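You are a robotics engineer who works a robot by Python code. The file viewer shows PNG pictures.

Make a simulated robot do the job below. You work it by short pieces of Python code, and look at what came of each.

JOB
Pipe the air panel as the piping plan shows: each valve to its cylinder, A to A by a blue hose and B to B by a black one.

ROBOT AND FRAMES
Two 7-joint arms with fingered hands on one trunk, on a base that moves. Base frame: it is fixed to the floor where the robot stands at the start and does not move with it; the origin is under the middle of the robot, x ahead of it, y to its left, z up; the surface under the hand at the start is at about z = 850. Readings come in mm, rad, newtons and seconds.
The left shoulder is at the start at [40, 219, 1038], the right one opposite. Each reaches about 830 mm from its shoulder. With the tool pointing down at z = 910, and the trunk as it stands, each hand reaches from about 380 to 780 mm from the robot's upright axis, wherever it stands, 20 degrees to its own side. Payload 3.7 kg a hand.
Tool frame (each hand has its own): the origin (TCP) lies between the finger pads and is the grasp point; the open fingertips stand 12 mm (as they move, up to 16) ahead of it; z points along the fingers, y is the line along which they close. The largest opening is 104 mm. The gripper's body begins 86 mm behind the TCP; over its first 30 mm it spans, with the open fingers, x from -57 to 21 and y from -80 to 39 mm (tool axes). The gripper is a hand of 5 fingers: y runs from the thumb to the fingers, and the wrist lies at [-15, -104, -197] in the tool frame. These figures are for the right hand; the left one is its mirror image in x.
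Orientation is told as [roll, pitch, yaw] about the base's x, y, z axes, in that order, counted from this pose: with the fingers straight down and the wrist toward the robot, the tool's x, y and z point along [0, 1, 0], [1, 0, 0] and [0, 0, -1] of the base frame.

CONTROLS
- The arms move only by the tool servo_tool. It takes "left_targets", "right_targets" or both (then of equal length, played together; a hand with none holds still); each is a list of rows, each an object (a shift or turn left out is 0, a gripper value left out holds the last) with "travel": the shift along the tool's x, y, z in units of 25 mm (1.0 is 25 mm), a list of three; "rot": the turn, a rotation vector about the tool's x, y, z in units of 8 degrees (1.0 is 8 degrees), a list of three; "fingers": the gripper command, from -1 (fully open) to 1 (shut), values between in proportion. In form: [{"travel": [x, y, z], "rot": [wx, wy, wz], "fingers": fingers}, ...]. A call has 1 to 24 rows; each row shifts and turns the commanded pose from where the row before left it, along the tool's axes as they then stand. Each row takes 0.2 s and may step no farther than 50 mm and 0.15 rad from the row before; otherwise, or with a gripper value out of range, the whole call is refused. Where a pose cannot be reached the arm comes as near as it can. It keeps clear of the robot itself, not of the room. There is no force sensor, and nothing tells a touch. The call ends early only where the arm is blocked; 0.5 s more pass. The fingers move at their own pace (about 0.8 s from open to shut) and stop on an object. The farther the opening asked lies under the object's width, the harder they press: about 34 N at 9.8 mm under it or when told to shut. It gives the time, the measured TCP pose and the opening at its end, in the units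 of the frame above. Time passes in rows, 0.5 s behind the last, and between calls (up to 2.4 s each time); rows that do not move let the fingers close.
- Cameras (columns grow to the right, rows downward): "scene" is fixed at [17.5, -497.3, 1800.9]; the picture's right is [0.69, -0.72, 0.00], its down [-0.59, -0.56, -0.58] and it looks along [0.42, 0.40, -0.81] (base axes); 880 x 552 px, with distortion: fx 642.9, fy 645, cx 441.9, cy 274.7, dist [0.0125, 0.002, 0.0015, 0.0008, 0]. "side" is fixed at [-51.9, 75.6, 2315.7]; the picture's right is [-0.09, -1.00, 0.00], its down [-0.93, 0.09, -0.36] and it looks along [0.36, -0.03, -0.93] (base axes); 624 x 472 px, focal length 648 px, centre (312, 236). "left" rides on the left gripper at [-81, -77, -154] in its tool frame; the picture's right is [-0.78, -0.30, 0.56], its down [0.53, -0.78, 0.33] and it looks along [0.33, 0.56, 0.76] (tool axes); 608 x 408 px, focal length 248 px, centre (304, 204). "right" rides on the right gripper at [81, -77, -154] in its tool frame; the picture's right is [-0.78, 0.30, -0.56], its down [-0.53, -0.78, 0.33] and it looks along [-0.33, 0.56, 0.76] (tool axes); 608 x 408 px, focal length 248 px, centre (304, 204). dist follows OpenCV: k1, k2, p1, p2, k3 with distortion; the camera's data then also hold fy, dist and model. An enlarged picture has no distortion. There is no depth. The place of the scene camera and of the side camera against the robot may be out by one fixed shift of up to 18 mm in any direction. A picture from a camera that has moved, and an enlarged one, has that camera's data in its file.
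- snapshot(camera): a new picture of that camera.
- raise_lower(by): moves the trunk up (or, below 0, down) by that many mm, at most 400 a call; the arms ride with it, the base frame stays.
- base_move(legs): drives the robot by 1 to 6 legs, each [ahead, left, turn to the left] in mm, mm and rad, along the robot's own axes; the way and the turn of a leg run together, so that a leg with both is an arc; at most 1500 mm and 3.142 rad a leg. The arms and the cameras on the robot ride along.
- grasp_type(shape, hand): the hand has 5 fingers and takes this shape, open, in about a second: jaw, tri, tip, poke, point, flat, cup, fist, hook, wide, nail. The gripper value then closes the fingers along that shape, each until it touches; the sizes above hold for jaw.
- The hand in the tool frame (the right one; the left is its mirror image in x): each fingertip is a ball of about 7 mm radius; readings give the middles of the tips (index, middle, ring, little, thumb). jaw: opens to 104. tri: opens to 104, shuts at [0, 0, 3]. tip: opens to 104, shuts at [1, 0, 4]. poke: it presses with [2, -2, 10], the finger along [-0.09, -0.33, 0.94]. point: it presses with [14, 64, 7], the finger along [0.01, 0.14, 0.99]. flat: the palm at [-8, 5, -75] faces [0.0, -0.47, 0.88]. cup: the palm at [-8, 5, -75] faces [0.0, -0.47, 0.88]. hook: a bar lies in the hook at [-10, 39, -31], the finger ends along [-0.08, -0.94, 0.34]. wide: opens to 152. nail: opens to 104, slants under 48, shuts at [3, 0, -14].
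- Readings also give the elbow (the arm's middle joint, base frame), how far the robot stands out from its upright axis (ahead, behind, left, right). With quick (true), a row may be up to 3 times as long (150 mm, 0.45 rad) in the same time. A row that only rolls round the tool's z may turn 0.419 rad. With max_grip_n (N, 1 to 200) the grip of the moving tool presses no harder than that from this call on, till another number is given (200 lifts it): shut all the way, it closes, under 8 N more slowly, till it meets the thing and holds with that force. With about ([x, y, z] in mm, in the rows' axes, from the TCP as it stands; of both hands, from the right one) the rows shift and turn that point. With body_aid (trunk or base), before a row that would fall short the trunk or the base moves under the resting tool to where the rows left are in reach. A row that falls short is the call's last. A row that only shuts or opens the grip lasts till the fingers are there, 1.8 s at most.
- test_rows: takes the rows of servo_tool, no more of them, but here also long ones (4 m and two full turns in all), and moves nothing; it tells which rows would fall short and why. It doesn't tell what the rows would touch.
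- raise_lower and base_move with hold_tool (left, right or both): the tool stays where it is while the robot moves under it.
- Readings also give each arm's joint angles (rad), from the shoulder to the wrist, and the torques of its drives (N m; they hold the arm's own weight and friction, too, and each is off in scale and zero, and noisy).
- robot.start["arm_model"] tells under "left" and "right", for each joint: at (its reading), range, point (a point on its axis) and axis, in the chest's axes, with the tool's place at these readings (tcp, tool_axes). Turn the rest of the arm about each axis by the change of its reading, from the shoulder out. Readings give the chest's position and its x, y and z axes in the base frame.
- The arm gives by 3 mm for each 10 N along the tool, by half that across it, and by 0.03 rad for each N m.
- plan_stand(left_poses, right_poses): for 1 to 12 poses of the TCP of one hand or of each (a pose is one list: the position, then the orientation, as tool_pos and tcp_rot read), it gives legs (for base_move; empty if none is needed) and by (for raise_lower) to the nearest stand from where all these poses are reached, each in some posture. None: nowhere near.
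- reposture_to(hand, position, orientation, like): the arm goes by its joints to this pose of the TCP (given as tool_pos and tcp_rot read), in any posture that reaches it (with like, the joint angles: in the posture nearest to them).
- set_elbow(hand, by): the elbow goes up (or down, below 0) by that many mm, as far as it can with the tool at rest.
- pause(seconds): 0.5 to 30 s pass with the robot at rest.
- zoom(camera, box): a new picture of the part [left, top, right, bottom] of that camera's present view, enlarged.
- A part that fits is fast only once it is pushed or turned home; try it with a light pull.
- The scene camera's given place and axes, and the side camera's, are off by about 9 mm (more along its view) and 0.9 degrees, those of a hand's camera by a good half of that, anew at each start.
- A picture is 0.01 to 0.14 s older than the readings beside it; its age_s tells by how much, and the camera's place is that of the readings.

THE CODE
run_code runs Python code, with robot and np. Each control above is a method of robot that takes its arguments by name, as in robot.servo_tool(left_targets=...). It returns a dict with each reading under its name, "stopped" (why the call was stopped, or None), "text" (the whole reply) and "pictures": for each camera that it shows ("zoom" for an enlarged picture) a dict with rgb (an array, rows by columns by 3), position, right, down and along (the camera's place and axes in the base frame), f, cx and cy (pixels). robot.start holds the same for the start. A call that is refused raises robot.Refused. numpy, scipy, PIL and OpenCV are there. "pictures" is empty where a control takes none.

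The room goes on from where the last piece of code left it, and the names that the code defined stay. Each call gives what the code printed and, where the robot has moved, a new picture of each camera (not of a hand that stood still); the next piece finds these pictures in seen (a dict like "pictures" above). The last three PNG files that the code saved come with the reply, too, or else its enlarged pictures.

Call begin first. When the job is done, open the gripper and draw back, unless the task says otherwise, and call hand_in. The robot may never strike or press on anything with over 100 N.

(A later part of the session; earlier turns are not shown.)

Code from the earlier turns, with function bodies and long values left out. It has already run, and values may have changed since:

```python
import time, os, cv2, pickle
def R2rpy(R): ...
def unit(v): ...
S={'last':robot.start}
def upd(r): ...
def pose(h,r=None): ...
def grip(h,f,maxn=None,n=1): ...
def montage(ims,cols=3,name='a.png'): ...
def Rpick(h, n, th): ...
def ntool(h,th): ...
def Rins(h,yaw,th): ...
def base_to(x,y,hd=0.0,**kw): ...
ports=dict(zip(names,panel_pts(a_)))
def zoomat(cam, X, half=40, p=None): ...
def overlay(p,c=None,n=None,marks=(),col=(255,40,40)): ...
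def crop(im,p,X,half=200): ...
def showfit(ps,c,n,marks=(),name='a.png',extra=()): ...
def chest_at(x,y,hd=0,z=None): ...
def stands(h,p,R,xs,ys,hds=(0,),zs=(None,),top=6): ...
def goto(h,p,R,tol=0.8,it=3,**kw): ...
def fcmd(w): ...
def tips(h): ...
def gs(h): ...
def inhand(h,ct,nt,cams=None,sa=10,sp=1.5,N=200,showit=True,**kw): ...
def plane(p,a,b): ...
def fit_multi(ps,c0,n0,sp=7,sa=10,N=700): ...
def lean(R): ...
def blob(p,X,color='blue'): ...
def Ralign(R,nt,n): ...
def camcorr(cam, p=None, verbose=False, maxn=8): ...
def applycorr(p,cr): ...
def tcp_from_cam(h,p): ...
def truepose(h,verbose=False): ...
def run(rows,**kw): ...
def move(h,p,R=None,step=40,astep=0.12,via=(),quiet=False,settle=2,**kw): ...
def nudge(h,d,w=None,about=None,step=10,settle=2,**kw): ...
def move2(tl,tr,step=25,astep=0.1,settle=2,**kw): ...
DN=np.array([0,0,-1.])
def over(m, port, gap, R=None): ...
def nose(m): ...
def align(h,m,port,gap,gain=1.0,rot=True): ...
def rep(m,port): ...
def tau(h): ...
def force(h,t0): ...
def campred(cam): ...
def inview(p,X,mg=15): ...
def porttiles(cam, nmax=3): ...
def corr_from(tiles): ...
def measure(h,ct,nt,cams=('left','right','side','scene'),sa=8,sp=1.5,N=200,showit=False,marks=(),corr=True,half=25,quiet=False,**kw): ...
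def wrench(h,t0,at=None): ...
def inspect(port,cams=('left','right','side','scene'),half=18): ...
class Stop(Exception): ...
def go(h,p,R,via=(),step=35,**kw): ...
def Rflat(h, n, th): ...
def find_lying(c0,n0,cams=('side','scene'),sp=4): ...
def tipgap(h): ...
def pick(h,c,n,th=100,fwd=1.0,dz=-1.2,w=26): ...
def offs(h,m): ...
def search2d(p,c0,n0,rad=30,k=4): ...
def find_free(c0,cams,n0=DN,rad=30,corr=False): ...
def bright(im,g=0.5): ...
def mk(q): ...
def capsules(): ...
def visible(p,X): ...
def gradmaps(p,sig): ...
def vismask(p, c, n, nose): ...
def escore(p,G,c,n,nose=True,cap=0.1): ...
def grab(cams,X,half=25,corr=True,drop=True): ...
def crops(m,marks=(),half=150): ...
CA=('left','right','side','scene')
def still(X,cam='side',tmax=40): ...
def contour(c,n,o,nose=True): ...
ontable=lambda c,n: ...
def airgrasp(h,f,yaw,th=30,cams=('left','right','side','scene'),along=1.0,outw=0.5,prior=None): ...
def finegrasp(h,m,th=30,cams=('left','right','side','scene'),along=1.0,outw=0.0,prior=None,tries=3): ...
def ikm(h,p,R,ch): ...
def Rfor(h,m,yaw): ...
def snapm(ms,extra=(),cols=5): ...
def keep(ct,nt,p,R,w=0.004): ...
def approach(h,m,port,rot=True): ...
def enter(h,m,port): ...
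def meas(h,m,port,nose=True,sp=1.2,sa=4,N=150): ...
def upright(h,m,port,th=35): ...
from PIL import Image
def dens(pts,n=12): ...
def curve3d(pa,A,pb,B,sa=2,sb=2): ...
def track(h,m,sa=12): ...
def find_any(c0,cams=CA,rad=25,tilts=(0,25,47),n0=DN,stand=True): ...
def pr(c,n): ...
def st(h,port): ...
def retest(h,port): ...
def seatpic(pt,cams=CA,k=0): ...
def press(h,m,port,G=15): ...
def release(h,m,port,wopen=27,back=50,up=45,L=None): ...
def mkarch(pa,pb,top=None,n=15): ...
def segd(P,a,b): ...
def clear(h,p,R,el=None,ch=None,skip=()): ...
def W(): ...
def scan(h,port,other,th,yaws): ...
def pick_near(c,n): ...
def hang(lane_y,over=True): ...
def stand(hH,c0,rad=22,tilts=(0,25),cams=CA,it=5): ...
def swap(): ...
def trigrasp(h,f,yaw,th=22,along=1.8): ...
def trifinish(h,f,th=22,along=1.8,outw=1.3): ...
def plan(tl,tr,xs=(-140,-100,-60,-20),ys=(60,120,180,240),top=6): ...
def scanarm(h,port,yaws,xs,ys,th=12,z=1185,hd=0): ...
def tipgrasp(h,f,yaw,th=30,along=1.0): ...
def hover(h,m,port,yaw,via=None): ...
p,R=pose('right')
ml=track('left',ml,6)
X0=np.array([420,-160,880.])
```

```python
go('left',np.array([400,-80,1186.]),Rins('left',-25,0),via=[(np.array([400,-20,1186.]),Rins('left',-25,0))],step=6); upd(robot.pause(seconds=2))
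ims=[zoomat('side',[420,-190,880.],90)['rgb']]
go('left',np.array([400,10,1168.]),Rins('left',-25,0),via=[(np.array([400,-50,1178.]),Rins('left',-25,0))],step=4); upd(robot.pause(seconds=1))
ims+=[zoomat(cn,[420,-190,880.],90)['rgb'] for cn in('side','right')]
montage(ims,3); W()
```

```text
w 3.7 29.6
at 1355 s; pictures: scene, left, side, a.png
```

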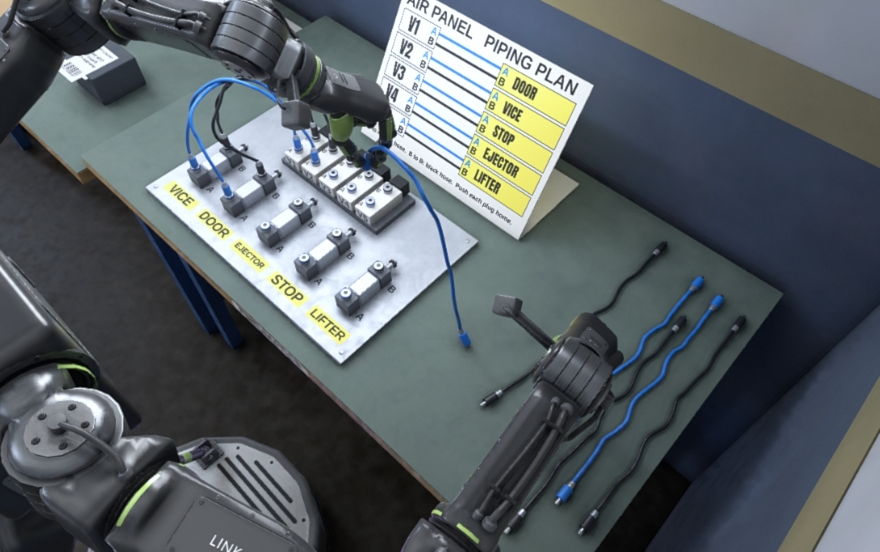

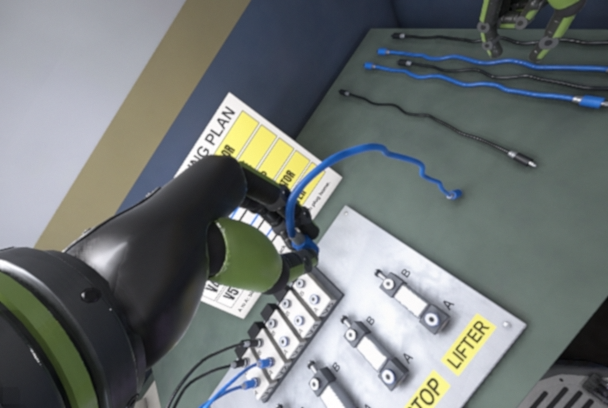

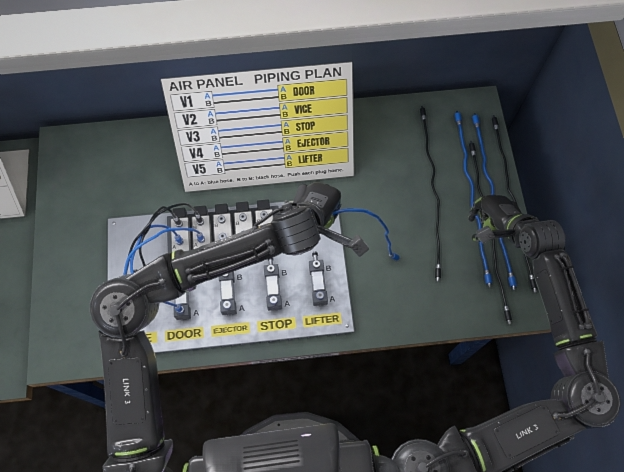

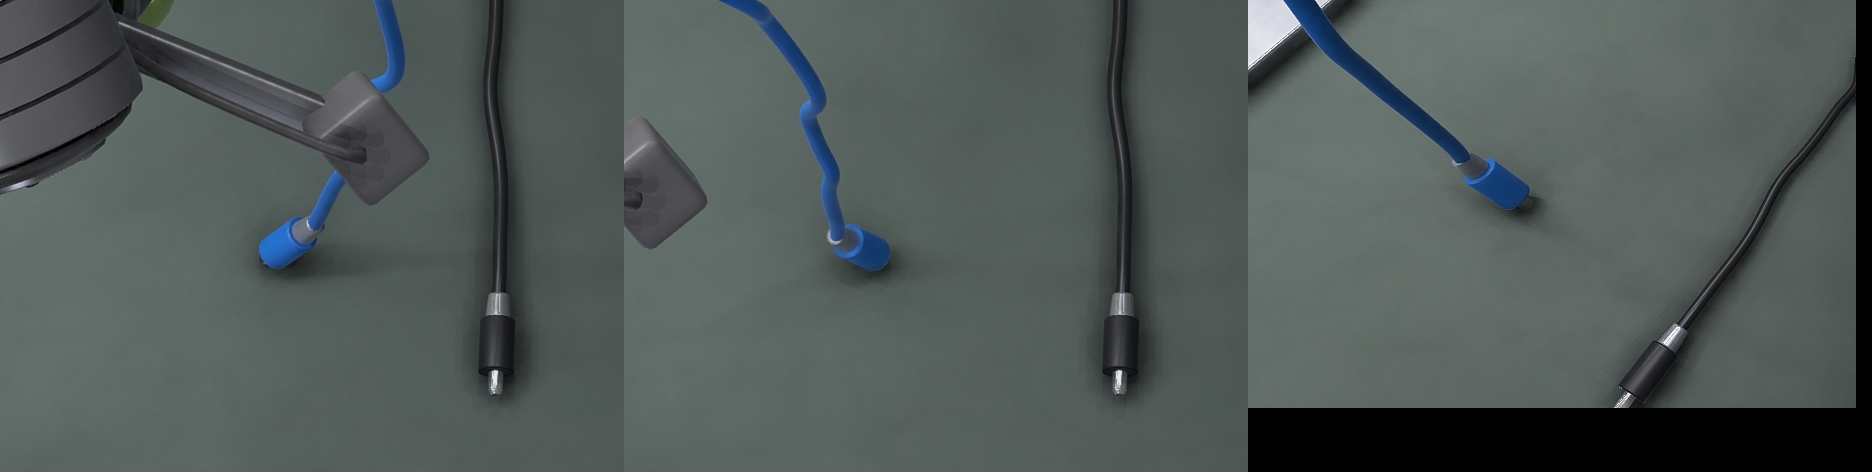

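```python
def leangrasp(h,f,th=52,along=0.0,outw=1.6):
    nt=ntool(h,th); out=unit(np.cross([0,1,0],nt))*(1 if h=='right' else -1)
    R=Rpick(h,f['n'],th); tg=np.array([0,-0.5,3.4])+along*nt+outw*out; pr=lambda c,n:3*ontable(c,n)
    print('rpy',np.degrees(R2rpy(R)).round(0)); pp=f['c']-R@tg
    go(h,pp,R,via=[(pp-R[:,2]*45,R),(pp-R[:,2]*15,R)],step=14)
    grip(h,fcmd(21),maxn=5)
    for k in range(5):
        p,R=pose(h); m=measure(h,R.T@(f['c']-p),R.T@f['n'],cams=(h,),corr=False,sp=2,sa=7,N=450,prior=pr); f=m; d=m['ct']-tg
        if m['each'][0]<0.27: montage(crops(m),4); raise Stop('poor fit before closing')
        if (abs(d@nt)<1.5 and abs(d@out)<0.9 and abs(d[1])<1.8) or k==4: break
        nudge(h,m['R']@d*(1 if k==0 else 0.7),settle=3)
    S['pre']=crops(m); print('target',tg.round(1))
    grip(h,1,maxn=5); gs(h); grip(h,1,maxn=10); gs(h)
    m=measure(h,tg,m['nt'],cams=(h,),corr=False,sp=1.5,sa=7,N=450,prior=pr); al,ou=offs(h,m)
    if abs(ou)>3.5 or m['each'][0]<0.25: snapm([m],S['pre']); S['m']=m; raise Stop('off-centre pinch')
    grip(h,1,maxn=20); gs(h); return m
def handpic(h,half=17):
    p,R=pose(h); q=zoomat(h,p+R@np.array([0,0,2.]),half+6); return bright(q['rgb'],0.7)
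go('right',np.array([420,-230,940.]),Rins('right',0,20),step=20)
f=find_any([415,-160,866],rad=14,tilts=(33,),n0=DN); 
mr=leangrasp('right',f)
nudge('right',np.array([0,0,20.]),step=8)
ims=[handpic('right')]
for k in range(2):
    upd(robot.pause(seconds=6)); ims.append(handpic('right')); gs('right')
montage(ims,3)
```

```text
free plug [ 422.7 -162.2  865.7] [-0.014 -0.584 -0.812] 0.33 tilt 36 nose z 849.5
rpy [16.  0. -1.]
t 1361.1 c [ 423.6 -161.1  866. ] n [-0.075 -0.608 -0.79 ] s [0.41] np [0] ct [3.3 0.5 5.5] th 53.9 ny -0.06
t 1362.2 c [ 423.2 -160.7  866. ] n [-0.053 -0.604 -0.795] s [0.4] np [0] ct [ 2.2 -1.2  3.5] th 53.5 ny -0.04
t 1363.1 c [ 423.1 -161.4  865.9] n [-0.052 -0.603 -0.796] s [0.4] np [0] ct [ 0.  -0.9  4.6] th 53.4 ny -0.04
target [ 1.  -0.5  4.7]
w 9.5 tips [1.4, 10.0, 4.2] [0.5, -14.6, 2.9] pos [424.2, -162.1, 870.8]
w 6.5 tips [1.0, 10.3, 5.5] [0.4, -12.5, 3.0] pos [424.2, -162.1, 870.8]
t 1364.9 c [ 423.4 -161.4  866. ] n [-0.016 -0.605 -0.796] s [0.4] np [0] ct [ 0.1 -0.5  4.4] th 53.4 ny -0.00
   plug vs pinch: along 0.6 outward -0.2 gap 22.9 w 6.5
w 5.7 tips [2.2, 8.7, 2.9] [0.4, -12.5, 3.0] pos [424.2, -162.1, 870.8]
w 4.4 tips [1.6, 8.8, 4.3] [-3.1, -11.8, 3.1] pos [423.7, -162.3, 890.2]
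w 4.8 tips [0.2, 9.5, 3.6] [-1.3, -11.6, 1.5] pos [423.7, -162.3, 890.2]
at 1379 s; pictures: scene, right, side, a.png
```

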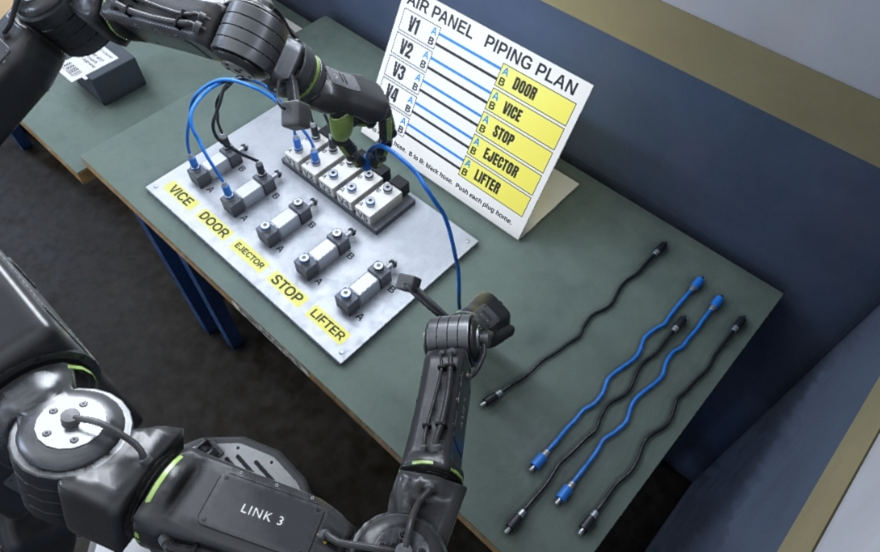

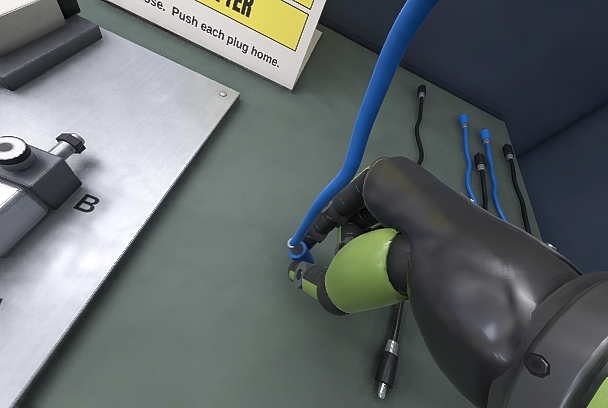

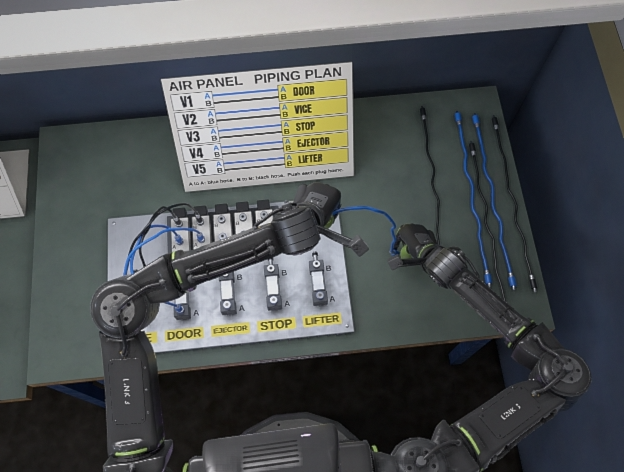

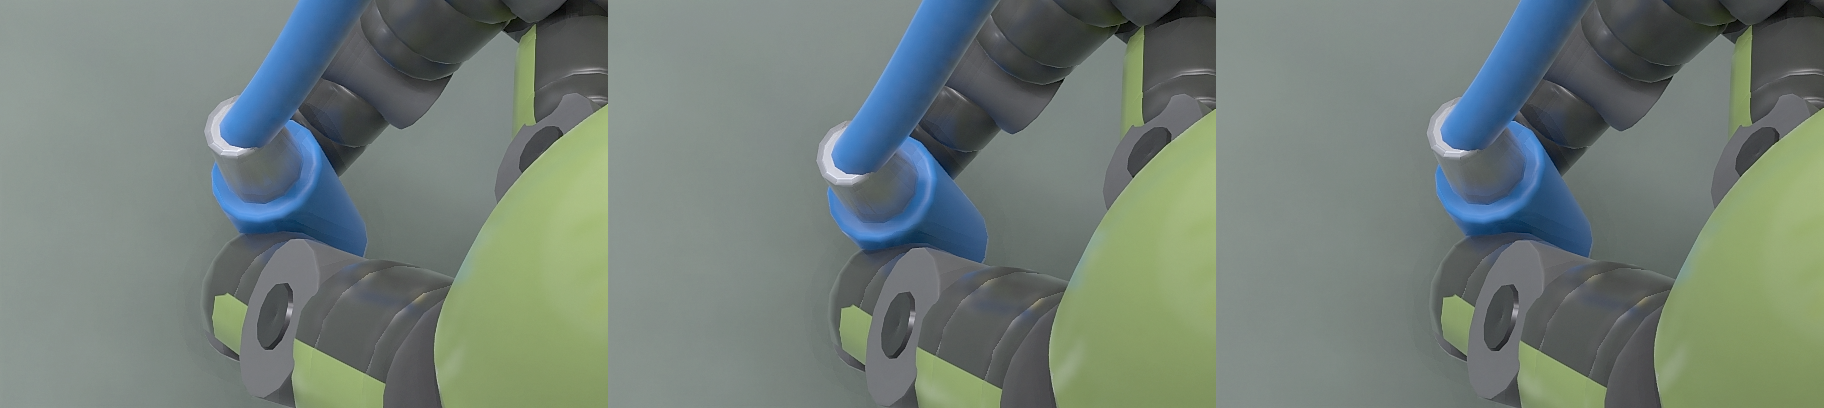

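```python
def rock(h,n=5,dt=0.5):
    ims=[];T=[]
    for k in range(n):
        upd(robot.pause(seconds=dt)); ims.append(handpic(h)); t=np.array(S['last'][h+'_fingertips']); T.append(np.r_[t[0],t[4],S['last'][h+'_grip_width']])
    g=[cv2.GaussianBlur(i.astype(np.float32),(0,0),2)[60:330,170:450] for i in ims]
    print('diff',[round(float(np.abs(g[k]-g[k+1]).mean()),1) for k in range(n-1)],'thumb x',[t[3] for t in T],'w',[t[6] for t in T]); return [i[40:380,150:470] for i in ims]
ims=rock('right')
grip('right',1,maxn=12); ims+=rock('right')
ims+=rock('left')
montage(ims,5)
```

```text
diff [4.8, 6.1, 2.7, 9.7] thumb x [np.float64(-1.3), np.float64(-0.5), np.float64(0.2), np.float64(0.2), np.float64(2.0)] w [np.float64(4.8), np.float64(4.8), np.float64(4.8), np.float64(4.8), np.float64(4.8)]
diff [1.8, 4.0, 9.9, 2.8] thumb x [np.float64(2.3), np.float64(2.3), np.float64(2.3), np.float64(1.8), np.float64(-0.4)] w [np.float64(6.4), np.float64(5.5), np.float64(5.5), np.float64(5.5), np.float64(5.5)]
diff [4.0, 1.3, 4.9, 4.0] thumb x [np.float64(0.7), np.float64(0.7), np.float64(0.7), np.float64(0.7), np.float64(0.7)] w [np.float64(3.7), np.float64(3.7), np.float64(3.7), np.float64(3.7), np.float64(3.7)]
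at 1387 s; pictures: scene, side, a.png
```

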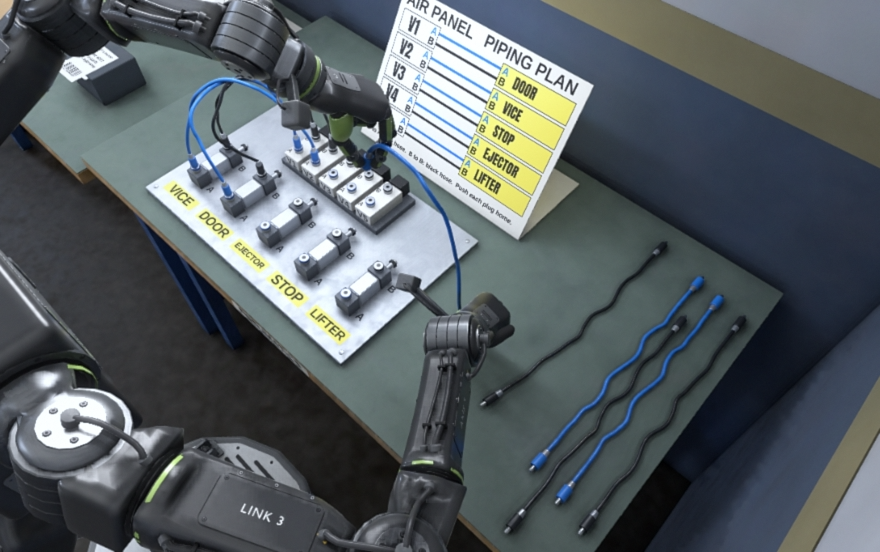

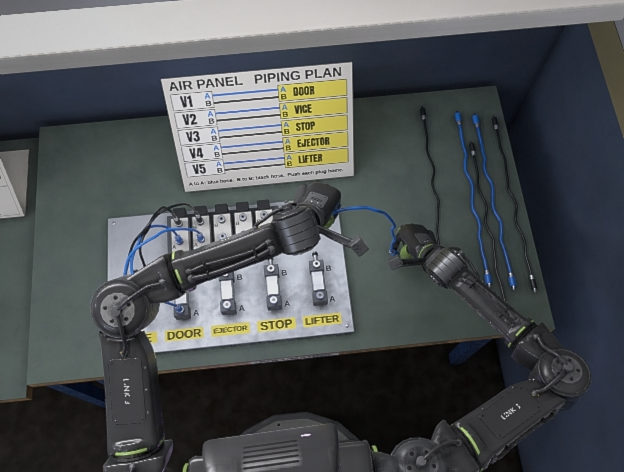

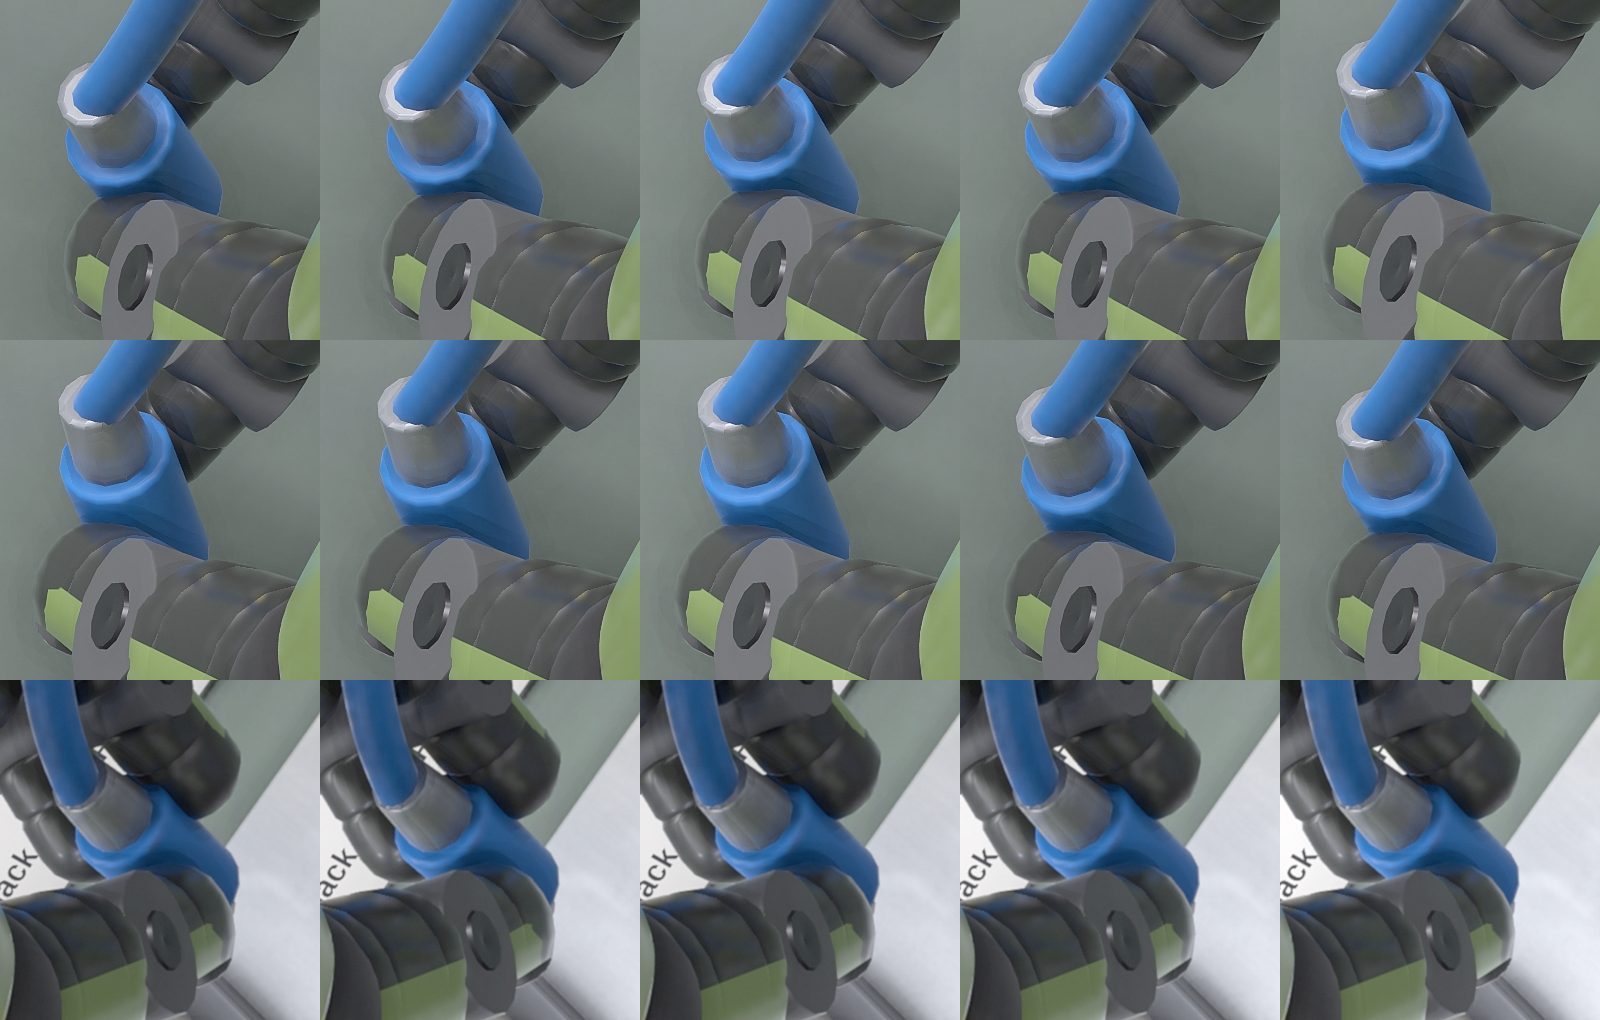

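```python
def leanfinish(h,f,th=52,along=0.0,outw=3.2,G=20):
    nt=ntool(h,th); out=unit(np.cross([0,1,0],nt))*(1 if h=='right' else -1); tg=np.array([0,-0.5,3.4])+along*nt+outw*out; pr=lambda c,n:3*ontable(c,n)
    for k in range(5):
        p,R=pose(h); m=measure(h,R.T@(f['c']-p),R.T@f['n'],cams=(h,),corr=False,sp=2,sa=8,N=450,prior=pr); f=m; d=m['ct']-tg
        if m['each'][0]<0.27: montage(crops(m),4); raise Stop('poor fit before closing')
        if (abs(d@nt)<1.5 and abs(d@out)<0.7 and abs(d[1])<1.8) or k==4: break
        nudge(h,m['R']@d*(1 if k==0 else 0.7),settle=3)
    S['pre']=crops(m); print('target',tg.round(1))
    grip(h,1,maxn=5); gs(h); grip(h,1,maxn=10); gs(h)
    m=measure(h,tg,m['nt'],cams=(h,),corr=False,sp=1.5,sa=7,N=450,prior=pr); al,ou=offs(h,m)
    if abs(ou)>4 or m['each'][0]<0.25: snapm([m],S['pre']); S['m']=m; raise Stop('off-centre pinch')
    grip(h,1,maxn=G); gs(h); return m
nudge('right',np.array([0,0,-19.]),step=6); grip('right',fcmd(22),maxn=5); upd(robot.pause(seconds=1.5))
mr=leanfinish('right',mr)
nudge('right',np.array([0,0,20.]),step=8)
montage(rock('right',10,0.8),5)
mr=track('right',mr,6)
```

```text
t 1391.0 c [ 423.3 -154.9  866. ] n [-0.053 -0.608 -0.792] s [0.38] np [0] ct [ 3.6 -0.6  8.8] th 53.8 ny -0.04
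t 1391.9 c [ 424.1 -156.1  865.9] n [-0.059 -0.614 -0.787] s [0.4] np [0] ct [ 1.8 -1.   5.5] th 54.2 ny -0.04
target [ 2.  -0.5  5.9]
w 11.7 tips [0.9, 11.6, 4.0] [-0.6, -12.7, 1.9] pos [424.4, -159.4, 870.5]
w 8.2 tips [1.2, 10.1, 4.1] [0.0, -12.0, 2.4] pos [424.4, -159.4, 870.5]
t 1393.7 c [ 425.1 -156.2  865.6] n [-0.044 -0.629 -0.776] s [0.39] np [0] ct [1.7 0.  5.9] th 55.3 ny -0.03
   plug vs pinch: along 0.5 outward 2.8 gap 22.2 w 8.2
w 7.1 tips [2.0, 9.8, 4.1] [0.0, -12.0, 2.4] pos [424.4, -159.4, 870.5]
diff [9.7, 5.9, 4.4, 1.6, 4.6, 2.7, 6.1, 2.7, 1.0] thumb x [np.float64(0.1), np.float64(2.0), np.float64(2.9), np.float64(1.8), np.float64(1.8), np.float64(1.8), np.float64(1.8), np.float64(1.8), np.float64(1.2), np.float64(0.9)] w [np.float64(6.6), np.float64(6.8), np.float64(6.8), np.float64(6.8), np.float64(6.8), np.float64(6.8), np.float64(6.8), np.float64(6.8), np.float64(6.8), np.float64(6.8)]
t 1403.8 c [ 424.7 -155.7  884.9] n [-0.1   -0.632 -0.769] s [0.34, 0.25] np [0, 0] ct [2.5 0.4 6.3] th 55.8 ny -0.08
   plug vs pinch: along 0.7 outward 3.1 gap 21.0 w 6.8
at 1404 s; pictures: scene, side, a.png
```

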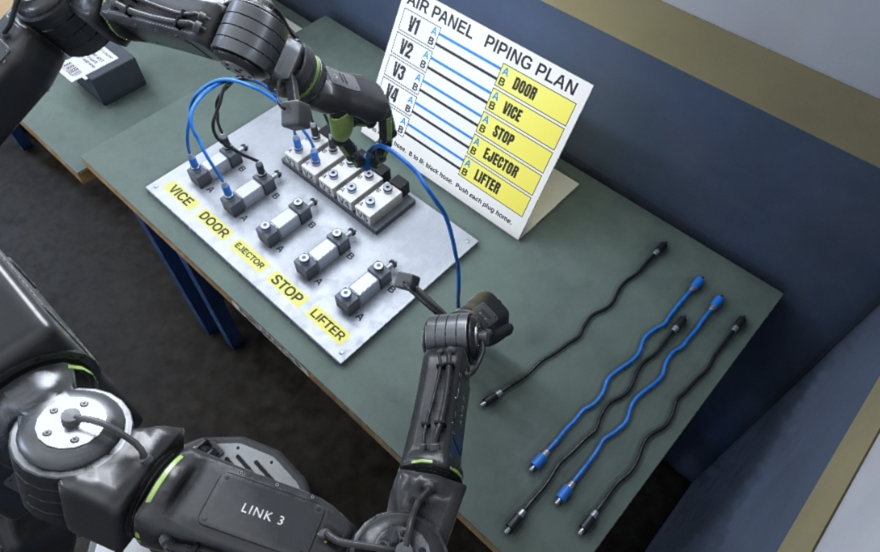

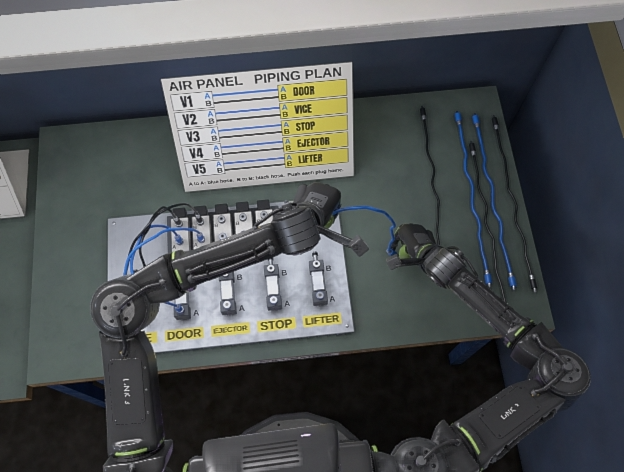

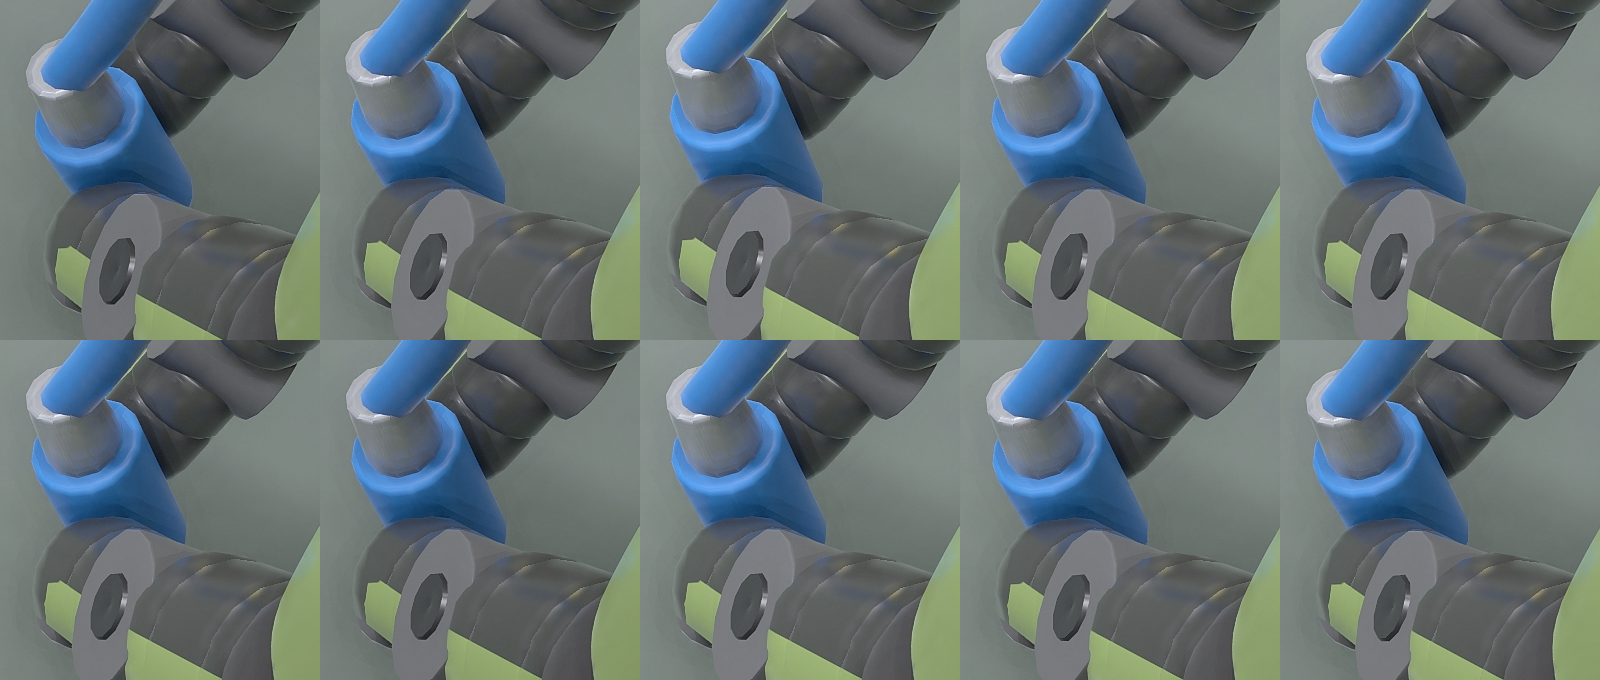

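```python
def own(h,m,sa=6):
    m2=measure(h,m['ct'],m['nt'],cams=(h,),corr=False,sp=1.0,sa=sa,N=250,quiet=True); t=np.array(S['last'][h+'_fingertips'])
    print(h,'t',S['last']['time'],'ct',m2['ct'].round(1),'th %.0f ny %.2f'%(m2['th'],m2['nt'][1]),m2['each'],'w',S['last'][h+'_grip_width'],'thumb',t[4].tolist())
    if m2['each'][0]<0.25 or S['last'][h+'_grip_width']<1.5: snapm([m2]); raise Stop('hold of '+h)
    return m2
move2((np.array([370,25,1150.]),Rins('left',-12,8)),(np.array([430,-150,960.]),Rins('right',10,35)),step=15); mr=own('right',mr)
move2((np.array([350,50,1100.]),Rins('left',0,15)),(np.array([440,-130,1020.]),Rins('right',15,48)),step=15); mr=own('right',mr); ml=own('left',ml)
base_to(-110,190); mr=own('right',mr); ml=own('left',ml)
move2((np.array([325,160,1050.]),Rins('left',8,20)),(np.array([465,50,1010.]),Rins('right',30,49)),step=15); mr=own('right',mr); ml=own('left',ml)
RRi=Rins('right',42,49)
move2((np.array([305,200,1010.]),Rins('left',15,25)),(np.array([485,170,1000.]),RRi),step=15); mr=own('right',mr); ml=own('left',ml)
mr=measure('right',mr['ct'],mr['nt'],cams=CA,sp=1.5,sa=5,N=300); offs('right',mr); snapm([mr])
```

```text
move2 err [ 0.5 -1.4  1.3] [-0.5 -0.9 -0.2]
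right t 1405.3 ct [3.1 0.4 5.6] th 54 ny -0.05 [0.41] w 6.8 thumb [0.9, -11.1, 2.4]
move2 err [-0.1  1.7 -0.3] [-0.2  0.8 -0.2]
right t 1406.8 ct [3.4 0.  4.9] th 53 ny -0.04 [0.48] w 6.8 thumb [0.9, -11.1, 2.4]
left t 1406.8 ct [-0.2  1.3  6.7] th 8 ny -0.19 [0.39] w 3.7 thumb [0.7, -10.1, 2.7]
base [-106.9, 191.3, 0.002]
right t 1413.5 ct [ 3.  -0.5  4.3] th 55 ny -0.05 [0.47] w 6.5 thumb [1.2, -12.1, 3.5]
left t 1413.5 ct [-0.4  1.7  6.4] th 7 ny -0.13 [0.35] w 3.7 thumb [0.7, -10.1, 2.7]
move2 err [-0.9  0.8 -1.3] [2.2 1.9 2. ]
right t 1417.2 ct [ 3.1 -0.2  4.3] th 54 ny -0.03 [0.44] w 6.5 thumb [0.4, -11.8, 2.9]
left t 1417.2 ct [-0.3  1.6  6.3] th 7 ny -0.13 [0.42] w 3.7 thumb [0.7, -10.1, 2.7]
move2 err [ 0.4 -0.9  2.5] [-4.3 -0.9 -0.5]
right t 1420.4 ct [ 3.  -0.5  4.1] th 55 ny -0.05 [0.45] w 6.5 thumb [0.4, -11.8, 2.9]
left t 1420.4 ct [-0.5  1.9  6.4] th 5 ny -0.11 [0.41] w 3.7 thumb [0.7, -10.1, 2.7]
t 1420.4 c [484.7 174.5 999.6] n [ 0.024 -0.099 -0.995] s [0.44, 0.45, 0.47, 0.34] np [2, 10] ct [ 2.3 -0.3  4.9] th 54.4 ny -0.05
   plug vs pinch: along -0.6 outward 2.1 gap 21.7 w 6.5
at 1421 s; pictures: scene, right, left, side, a.png
```

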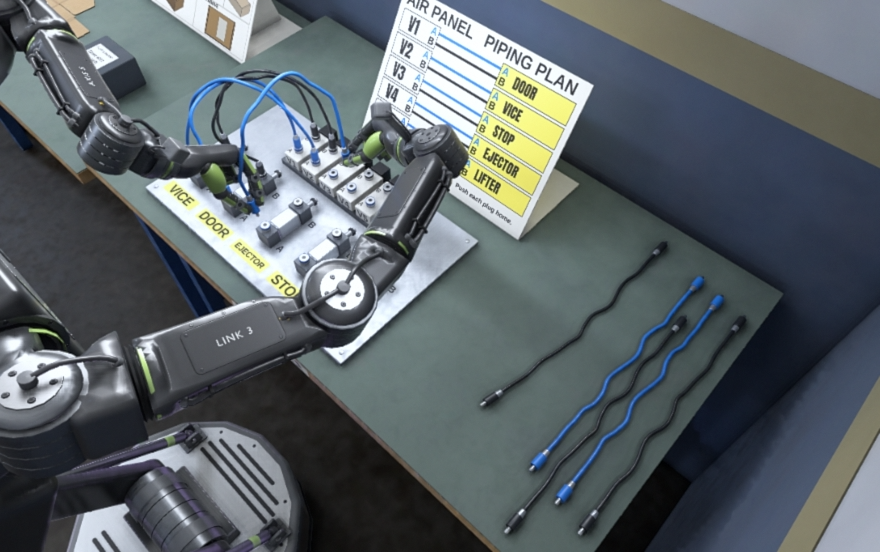

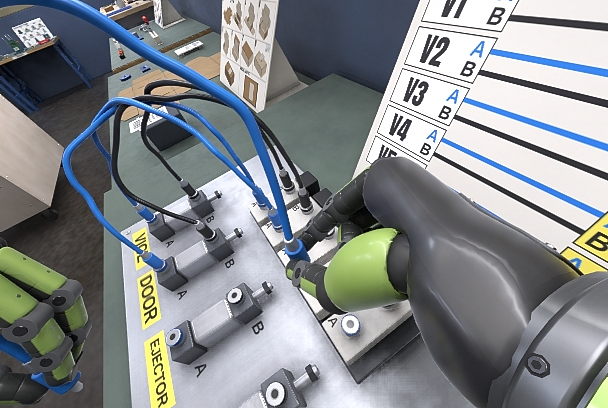

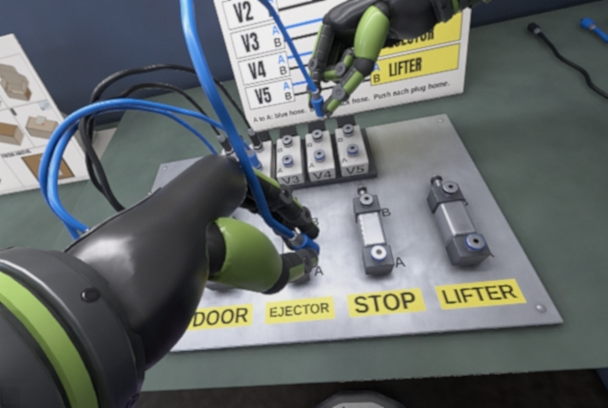

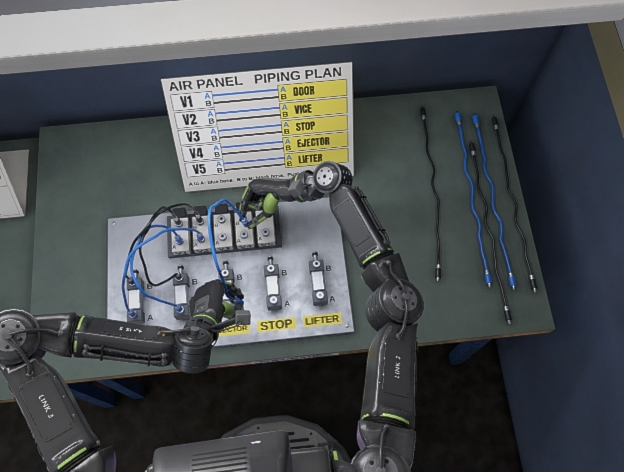

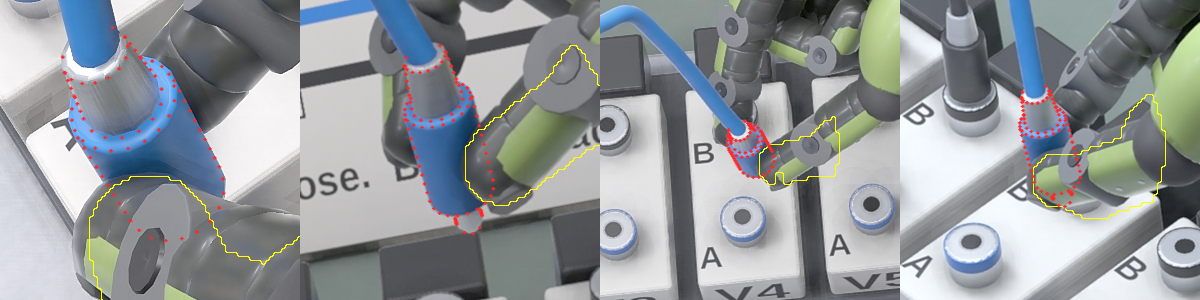

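```python
def approach(h,m,port,rot=True):
    align(h,m,port,8,rot=rot); m=meas(h,m,port)
    for k in range(4):
        align(h,m,port,2.5,gain=1.0 if k==0 else 0.8,rot=rot and m['tilt']>2.5); m=meas(h,m,port)
        if np.hypot(*m['e'][:2])<0.9 and (m['tilt']<5 or not rot): break
    return m
go('right',ports['V3A']+[0,0,42]-RRi@mr['ct'],RRi,step=12)
mr=measure('right',mr['ct'],mr['nt'],cams=CA,sp=1.5,sa=5,N=300)
mr=approach('right',mr,'V3A',rot=False); mr=enter('right',mr,'V3A')
snapm([mr],[bright(zoomat('scene',ports['V3A']+[20,-30,10],50)['rgb'],0.7)[:,200:700][::2,::2]])
```

```text
t 1422.9 c [492.  236.1 956.3] n [ 0.042 -0.075 -0.996] s [0.28, 0.36, 0.38, 0.27] np [0, 8] ct [2.5 0.3 5.3] th 53.7 ny -0.02
 nose [0.1 0.  6.6] tilt 5.6 th 54 ct [2.6 0.4 4.9] s [0.08, 0.32, 0.36, 0.28] hz 27.7
 nose [-0.8 -0.1  3.9] tilt 4.9 th 54 ct [2.7 0.6 4.8] s [0.05, 0.27, 0.34, 0.31] hz 24.9
 nose [ 0.4  0.8 -1.6] tilt 5.0 th 54 ct [ 1.6 -0.8  4.2] s [0.09, 0.25, 0.34, 0.31] hz 19.9
  F [-0.9 -1.  -3.3]
 nose [ 0.4  0.8 -2.4] tilt 6.6 th 56 ct [ 3.4 -0.1  3.9] s [0.07, 0.25, 0.34, 0.31] hz 17.5
  F [-1.4 -0.7 -5.8]
at 1427 s; pictures: scene, right, side, a.png
```

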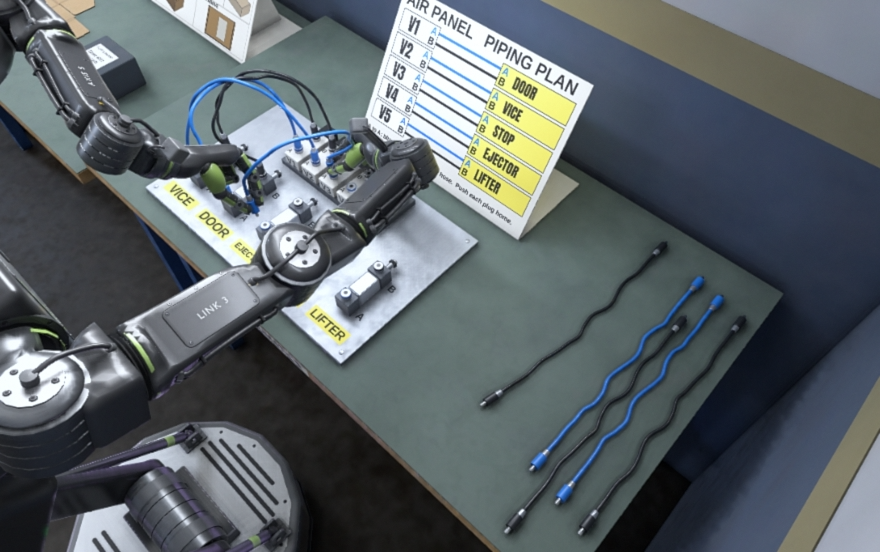

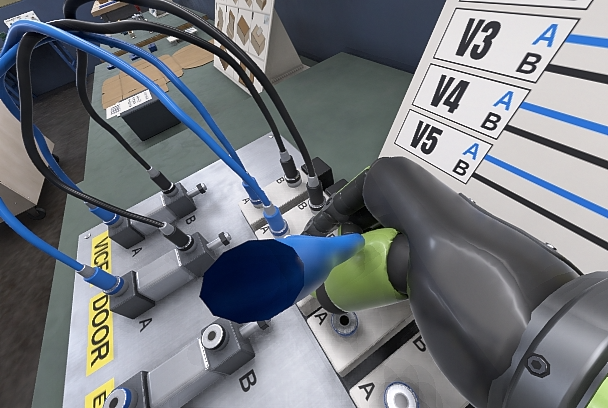

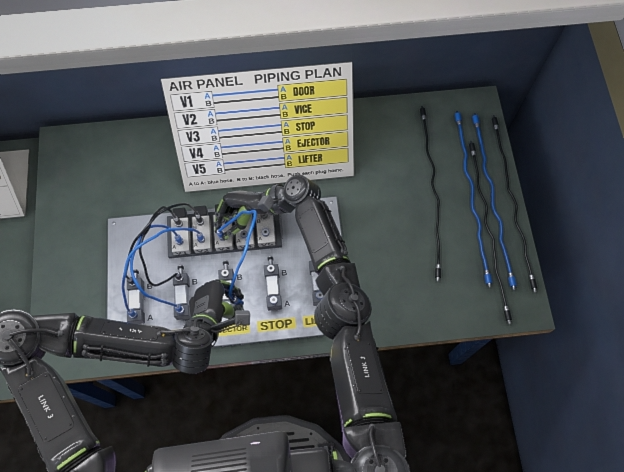

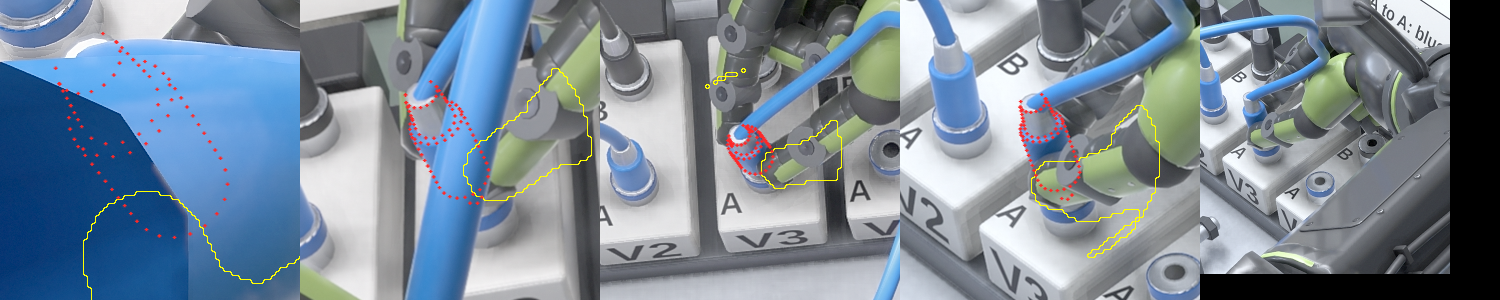

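```python
go('left',np.array([255,265,1060.]),Rins('left',25,25),step=10); ml=own('left',ml)
mr=meas('right',mr,'V3A',nose=False); print(mr['n'],force('right',S['t0right']).round(1))
nudge('right',np.r_[np.clip(mr['n'][:2]*18,-2.5,2.5),0.],step=2); mr=meas('right',mr,'V3A',nose=False); print(mr['n'],force('right',S['t0right']).round(1))
snapm([mr])
```

```text
left hand would fall short: row 1 (row 1: joint 4 at its end (1 is at the shoulder); short by 13.0 mm and 0.017 rad; the last pose is in reach with the trunk moved by -50.0 mm; with body_aid the robot looks for a place from which the rows are in reach)
Traceback (most recent call last):
  File "code175", line 1, in <module>
    go('left',np.array([255,265,1060.]),Rins('left',25,25),step=10); ml=own('left',ml)
    ~~^^^^^^^^^^^^^^^^^^^^^^^^^^^^^^^^^^^^^^^^^^^^^^^^^^^^^^^^^^^^^
  File "code59", line 5, in go
    if not ok: print(t.split('\n')[0]); raise Stop('reach '+h)
                                        ^^^^^^^^^^^^^^^^^^^^^^
Stop: reach left
at 1427 s; pictures: scene, side
```

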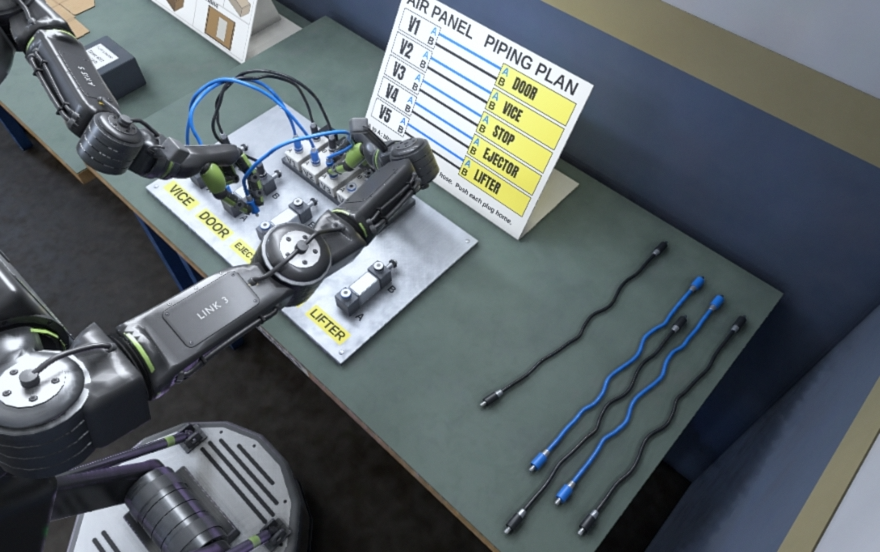

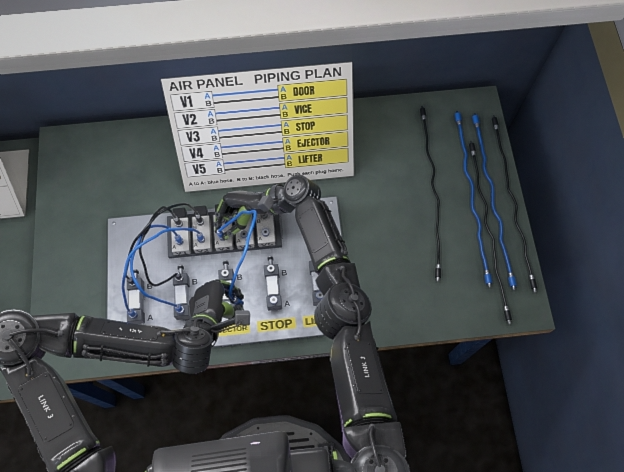

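```python
go('left',np.array([305,215,1120.]),Rins('left',20,22),step=10); ml=own('left',ml)
mr=meas('right',mr,'V3A',nose=False); print(mr['n'],force('right',S['t0right']).round(1),S['last']['chest position'])
nudge('right',np.r_[np.clip(mr['n'][:2]*18,-2.5,2.5),0.],step=2); mr=meas('right',mr,'V3A',nose=False); print(mr['n'],force('right',S['t0right']).round(1))
snapm([mr])
```

```text
left t 1430.0 ct [-0.3  1.9  6.6] th 6 ny -0.13 [0.41] w 3.7 thumb [0.7, -10.1, 2.7]
 nose [ 0.2  0.6 -3. ] tilt 6.4 th 55 ct [ 3.2 -0.2  4. ] s [0.4, 0.39, 0.26, 0.34] hz 17.1
[ 0.081 -0.076 -0.994] [-1.6 -1.1 -4.6] [-107.1, 186.5, 1188.2]
 nose [ 0.6  0.6 -2.9] tilt 4.4 th 53 ct [ 3.4 -0.1  3.8] s [0.39, 0.41, 0.27, 0.35] hz 17.0
[ 0.062 -0.047 -0.997] [-1.1 -1.9 -4.7]
at 1437 s; pictures: scene, left, side, a.png
```

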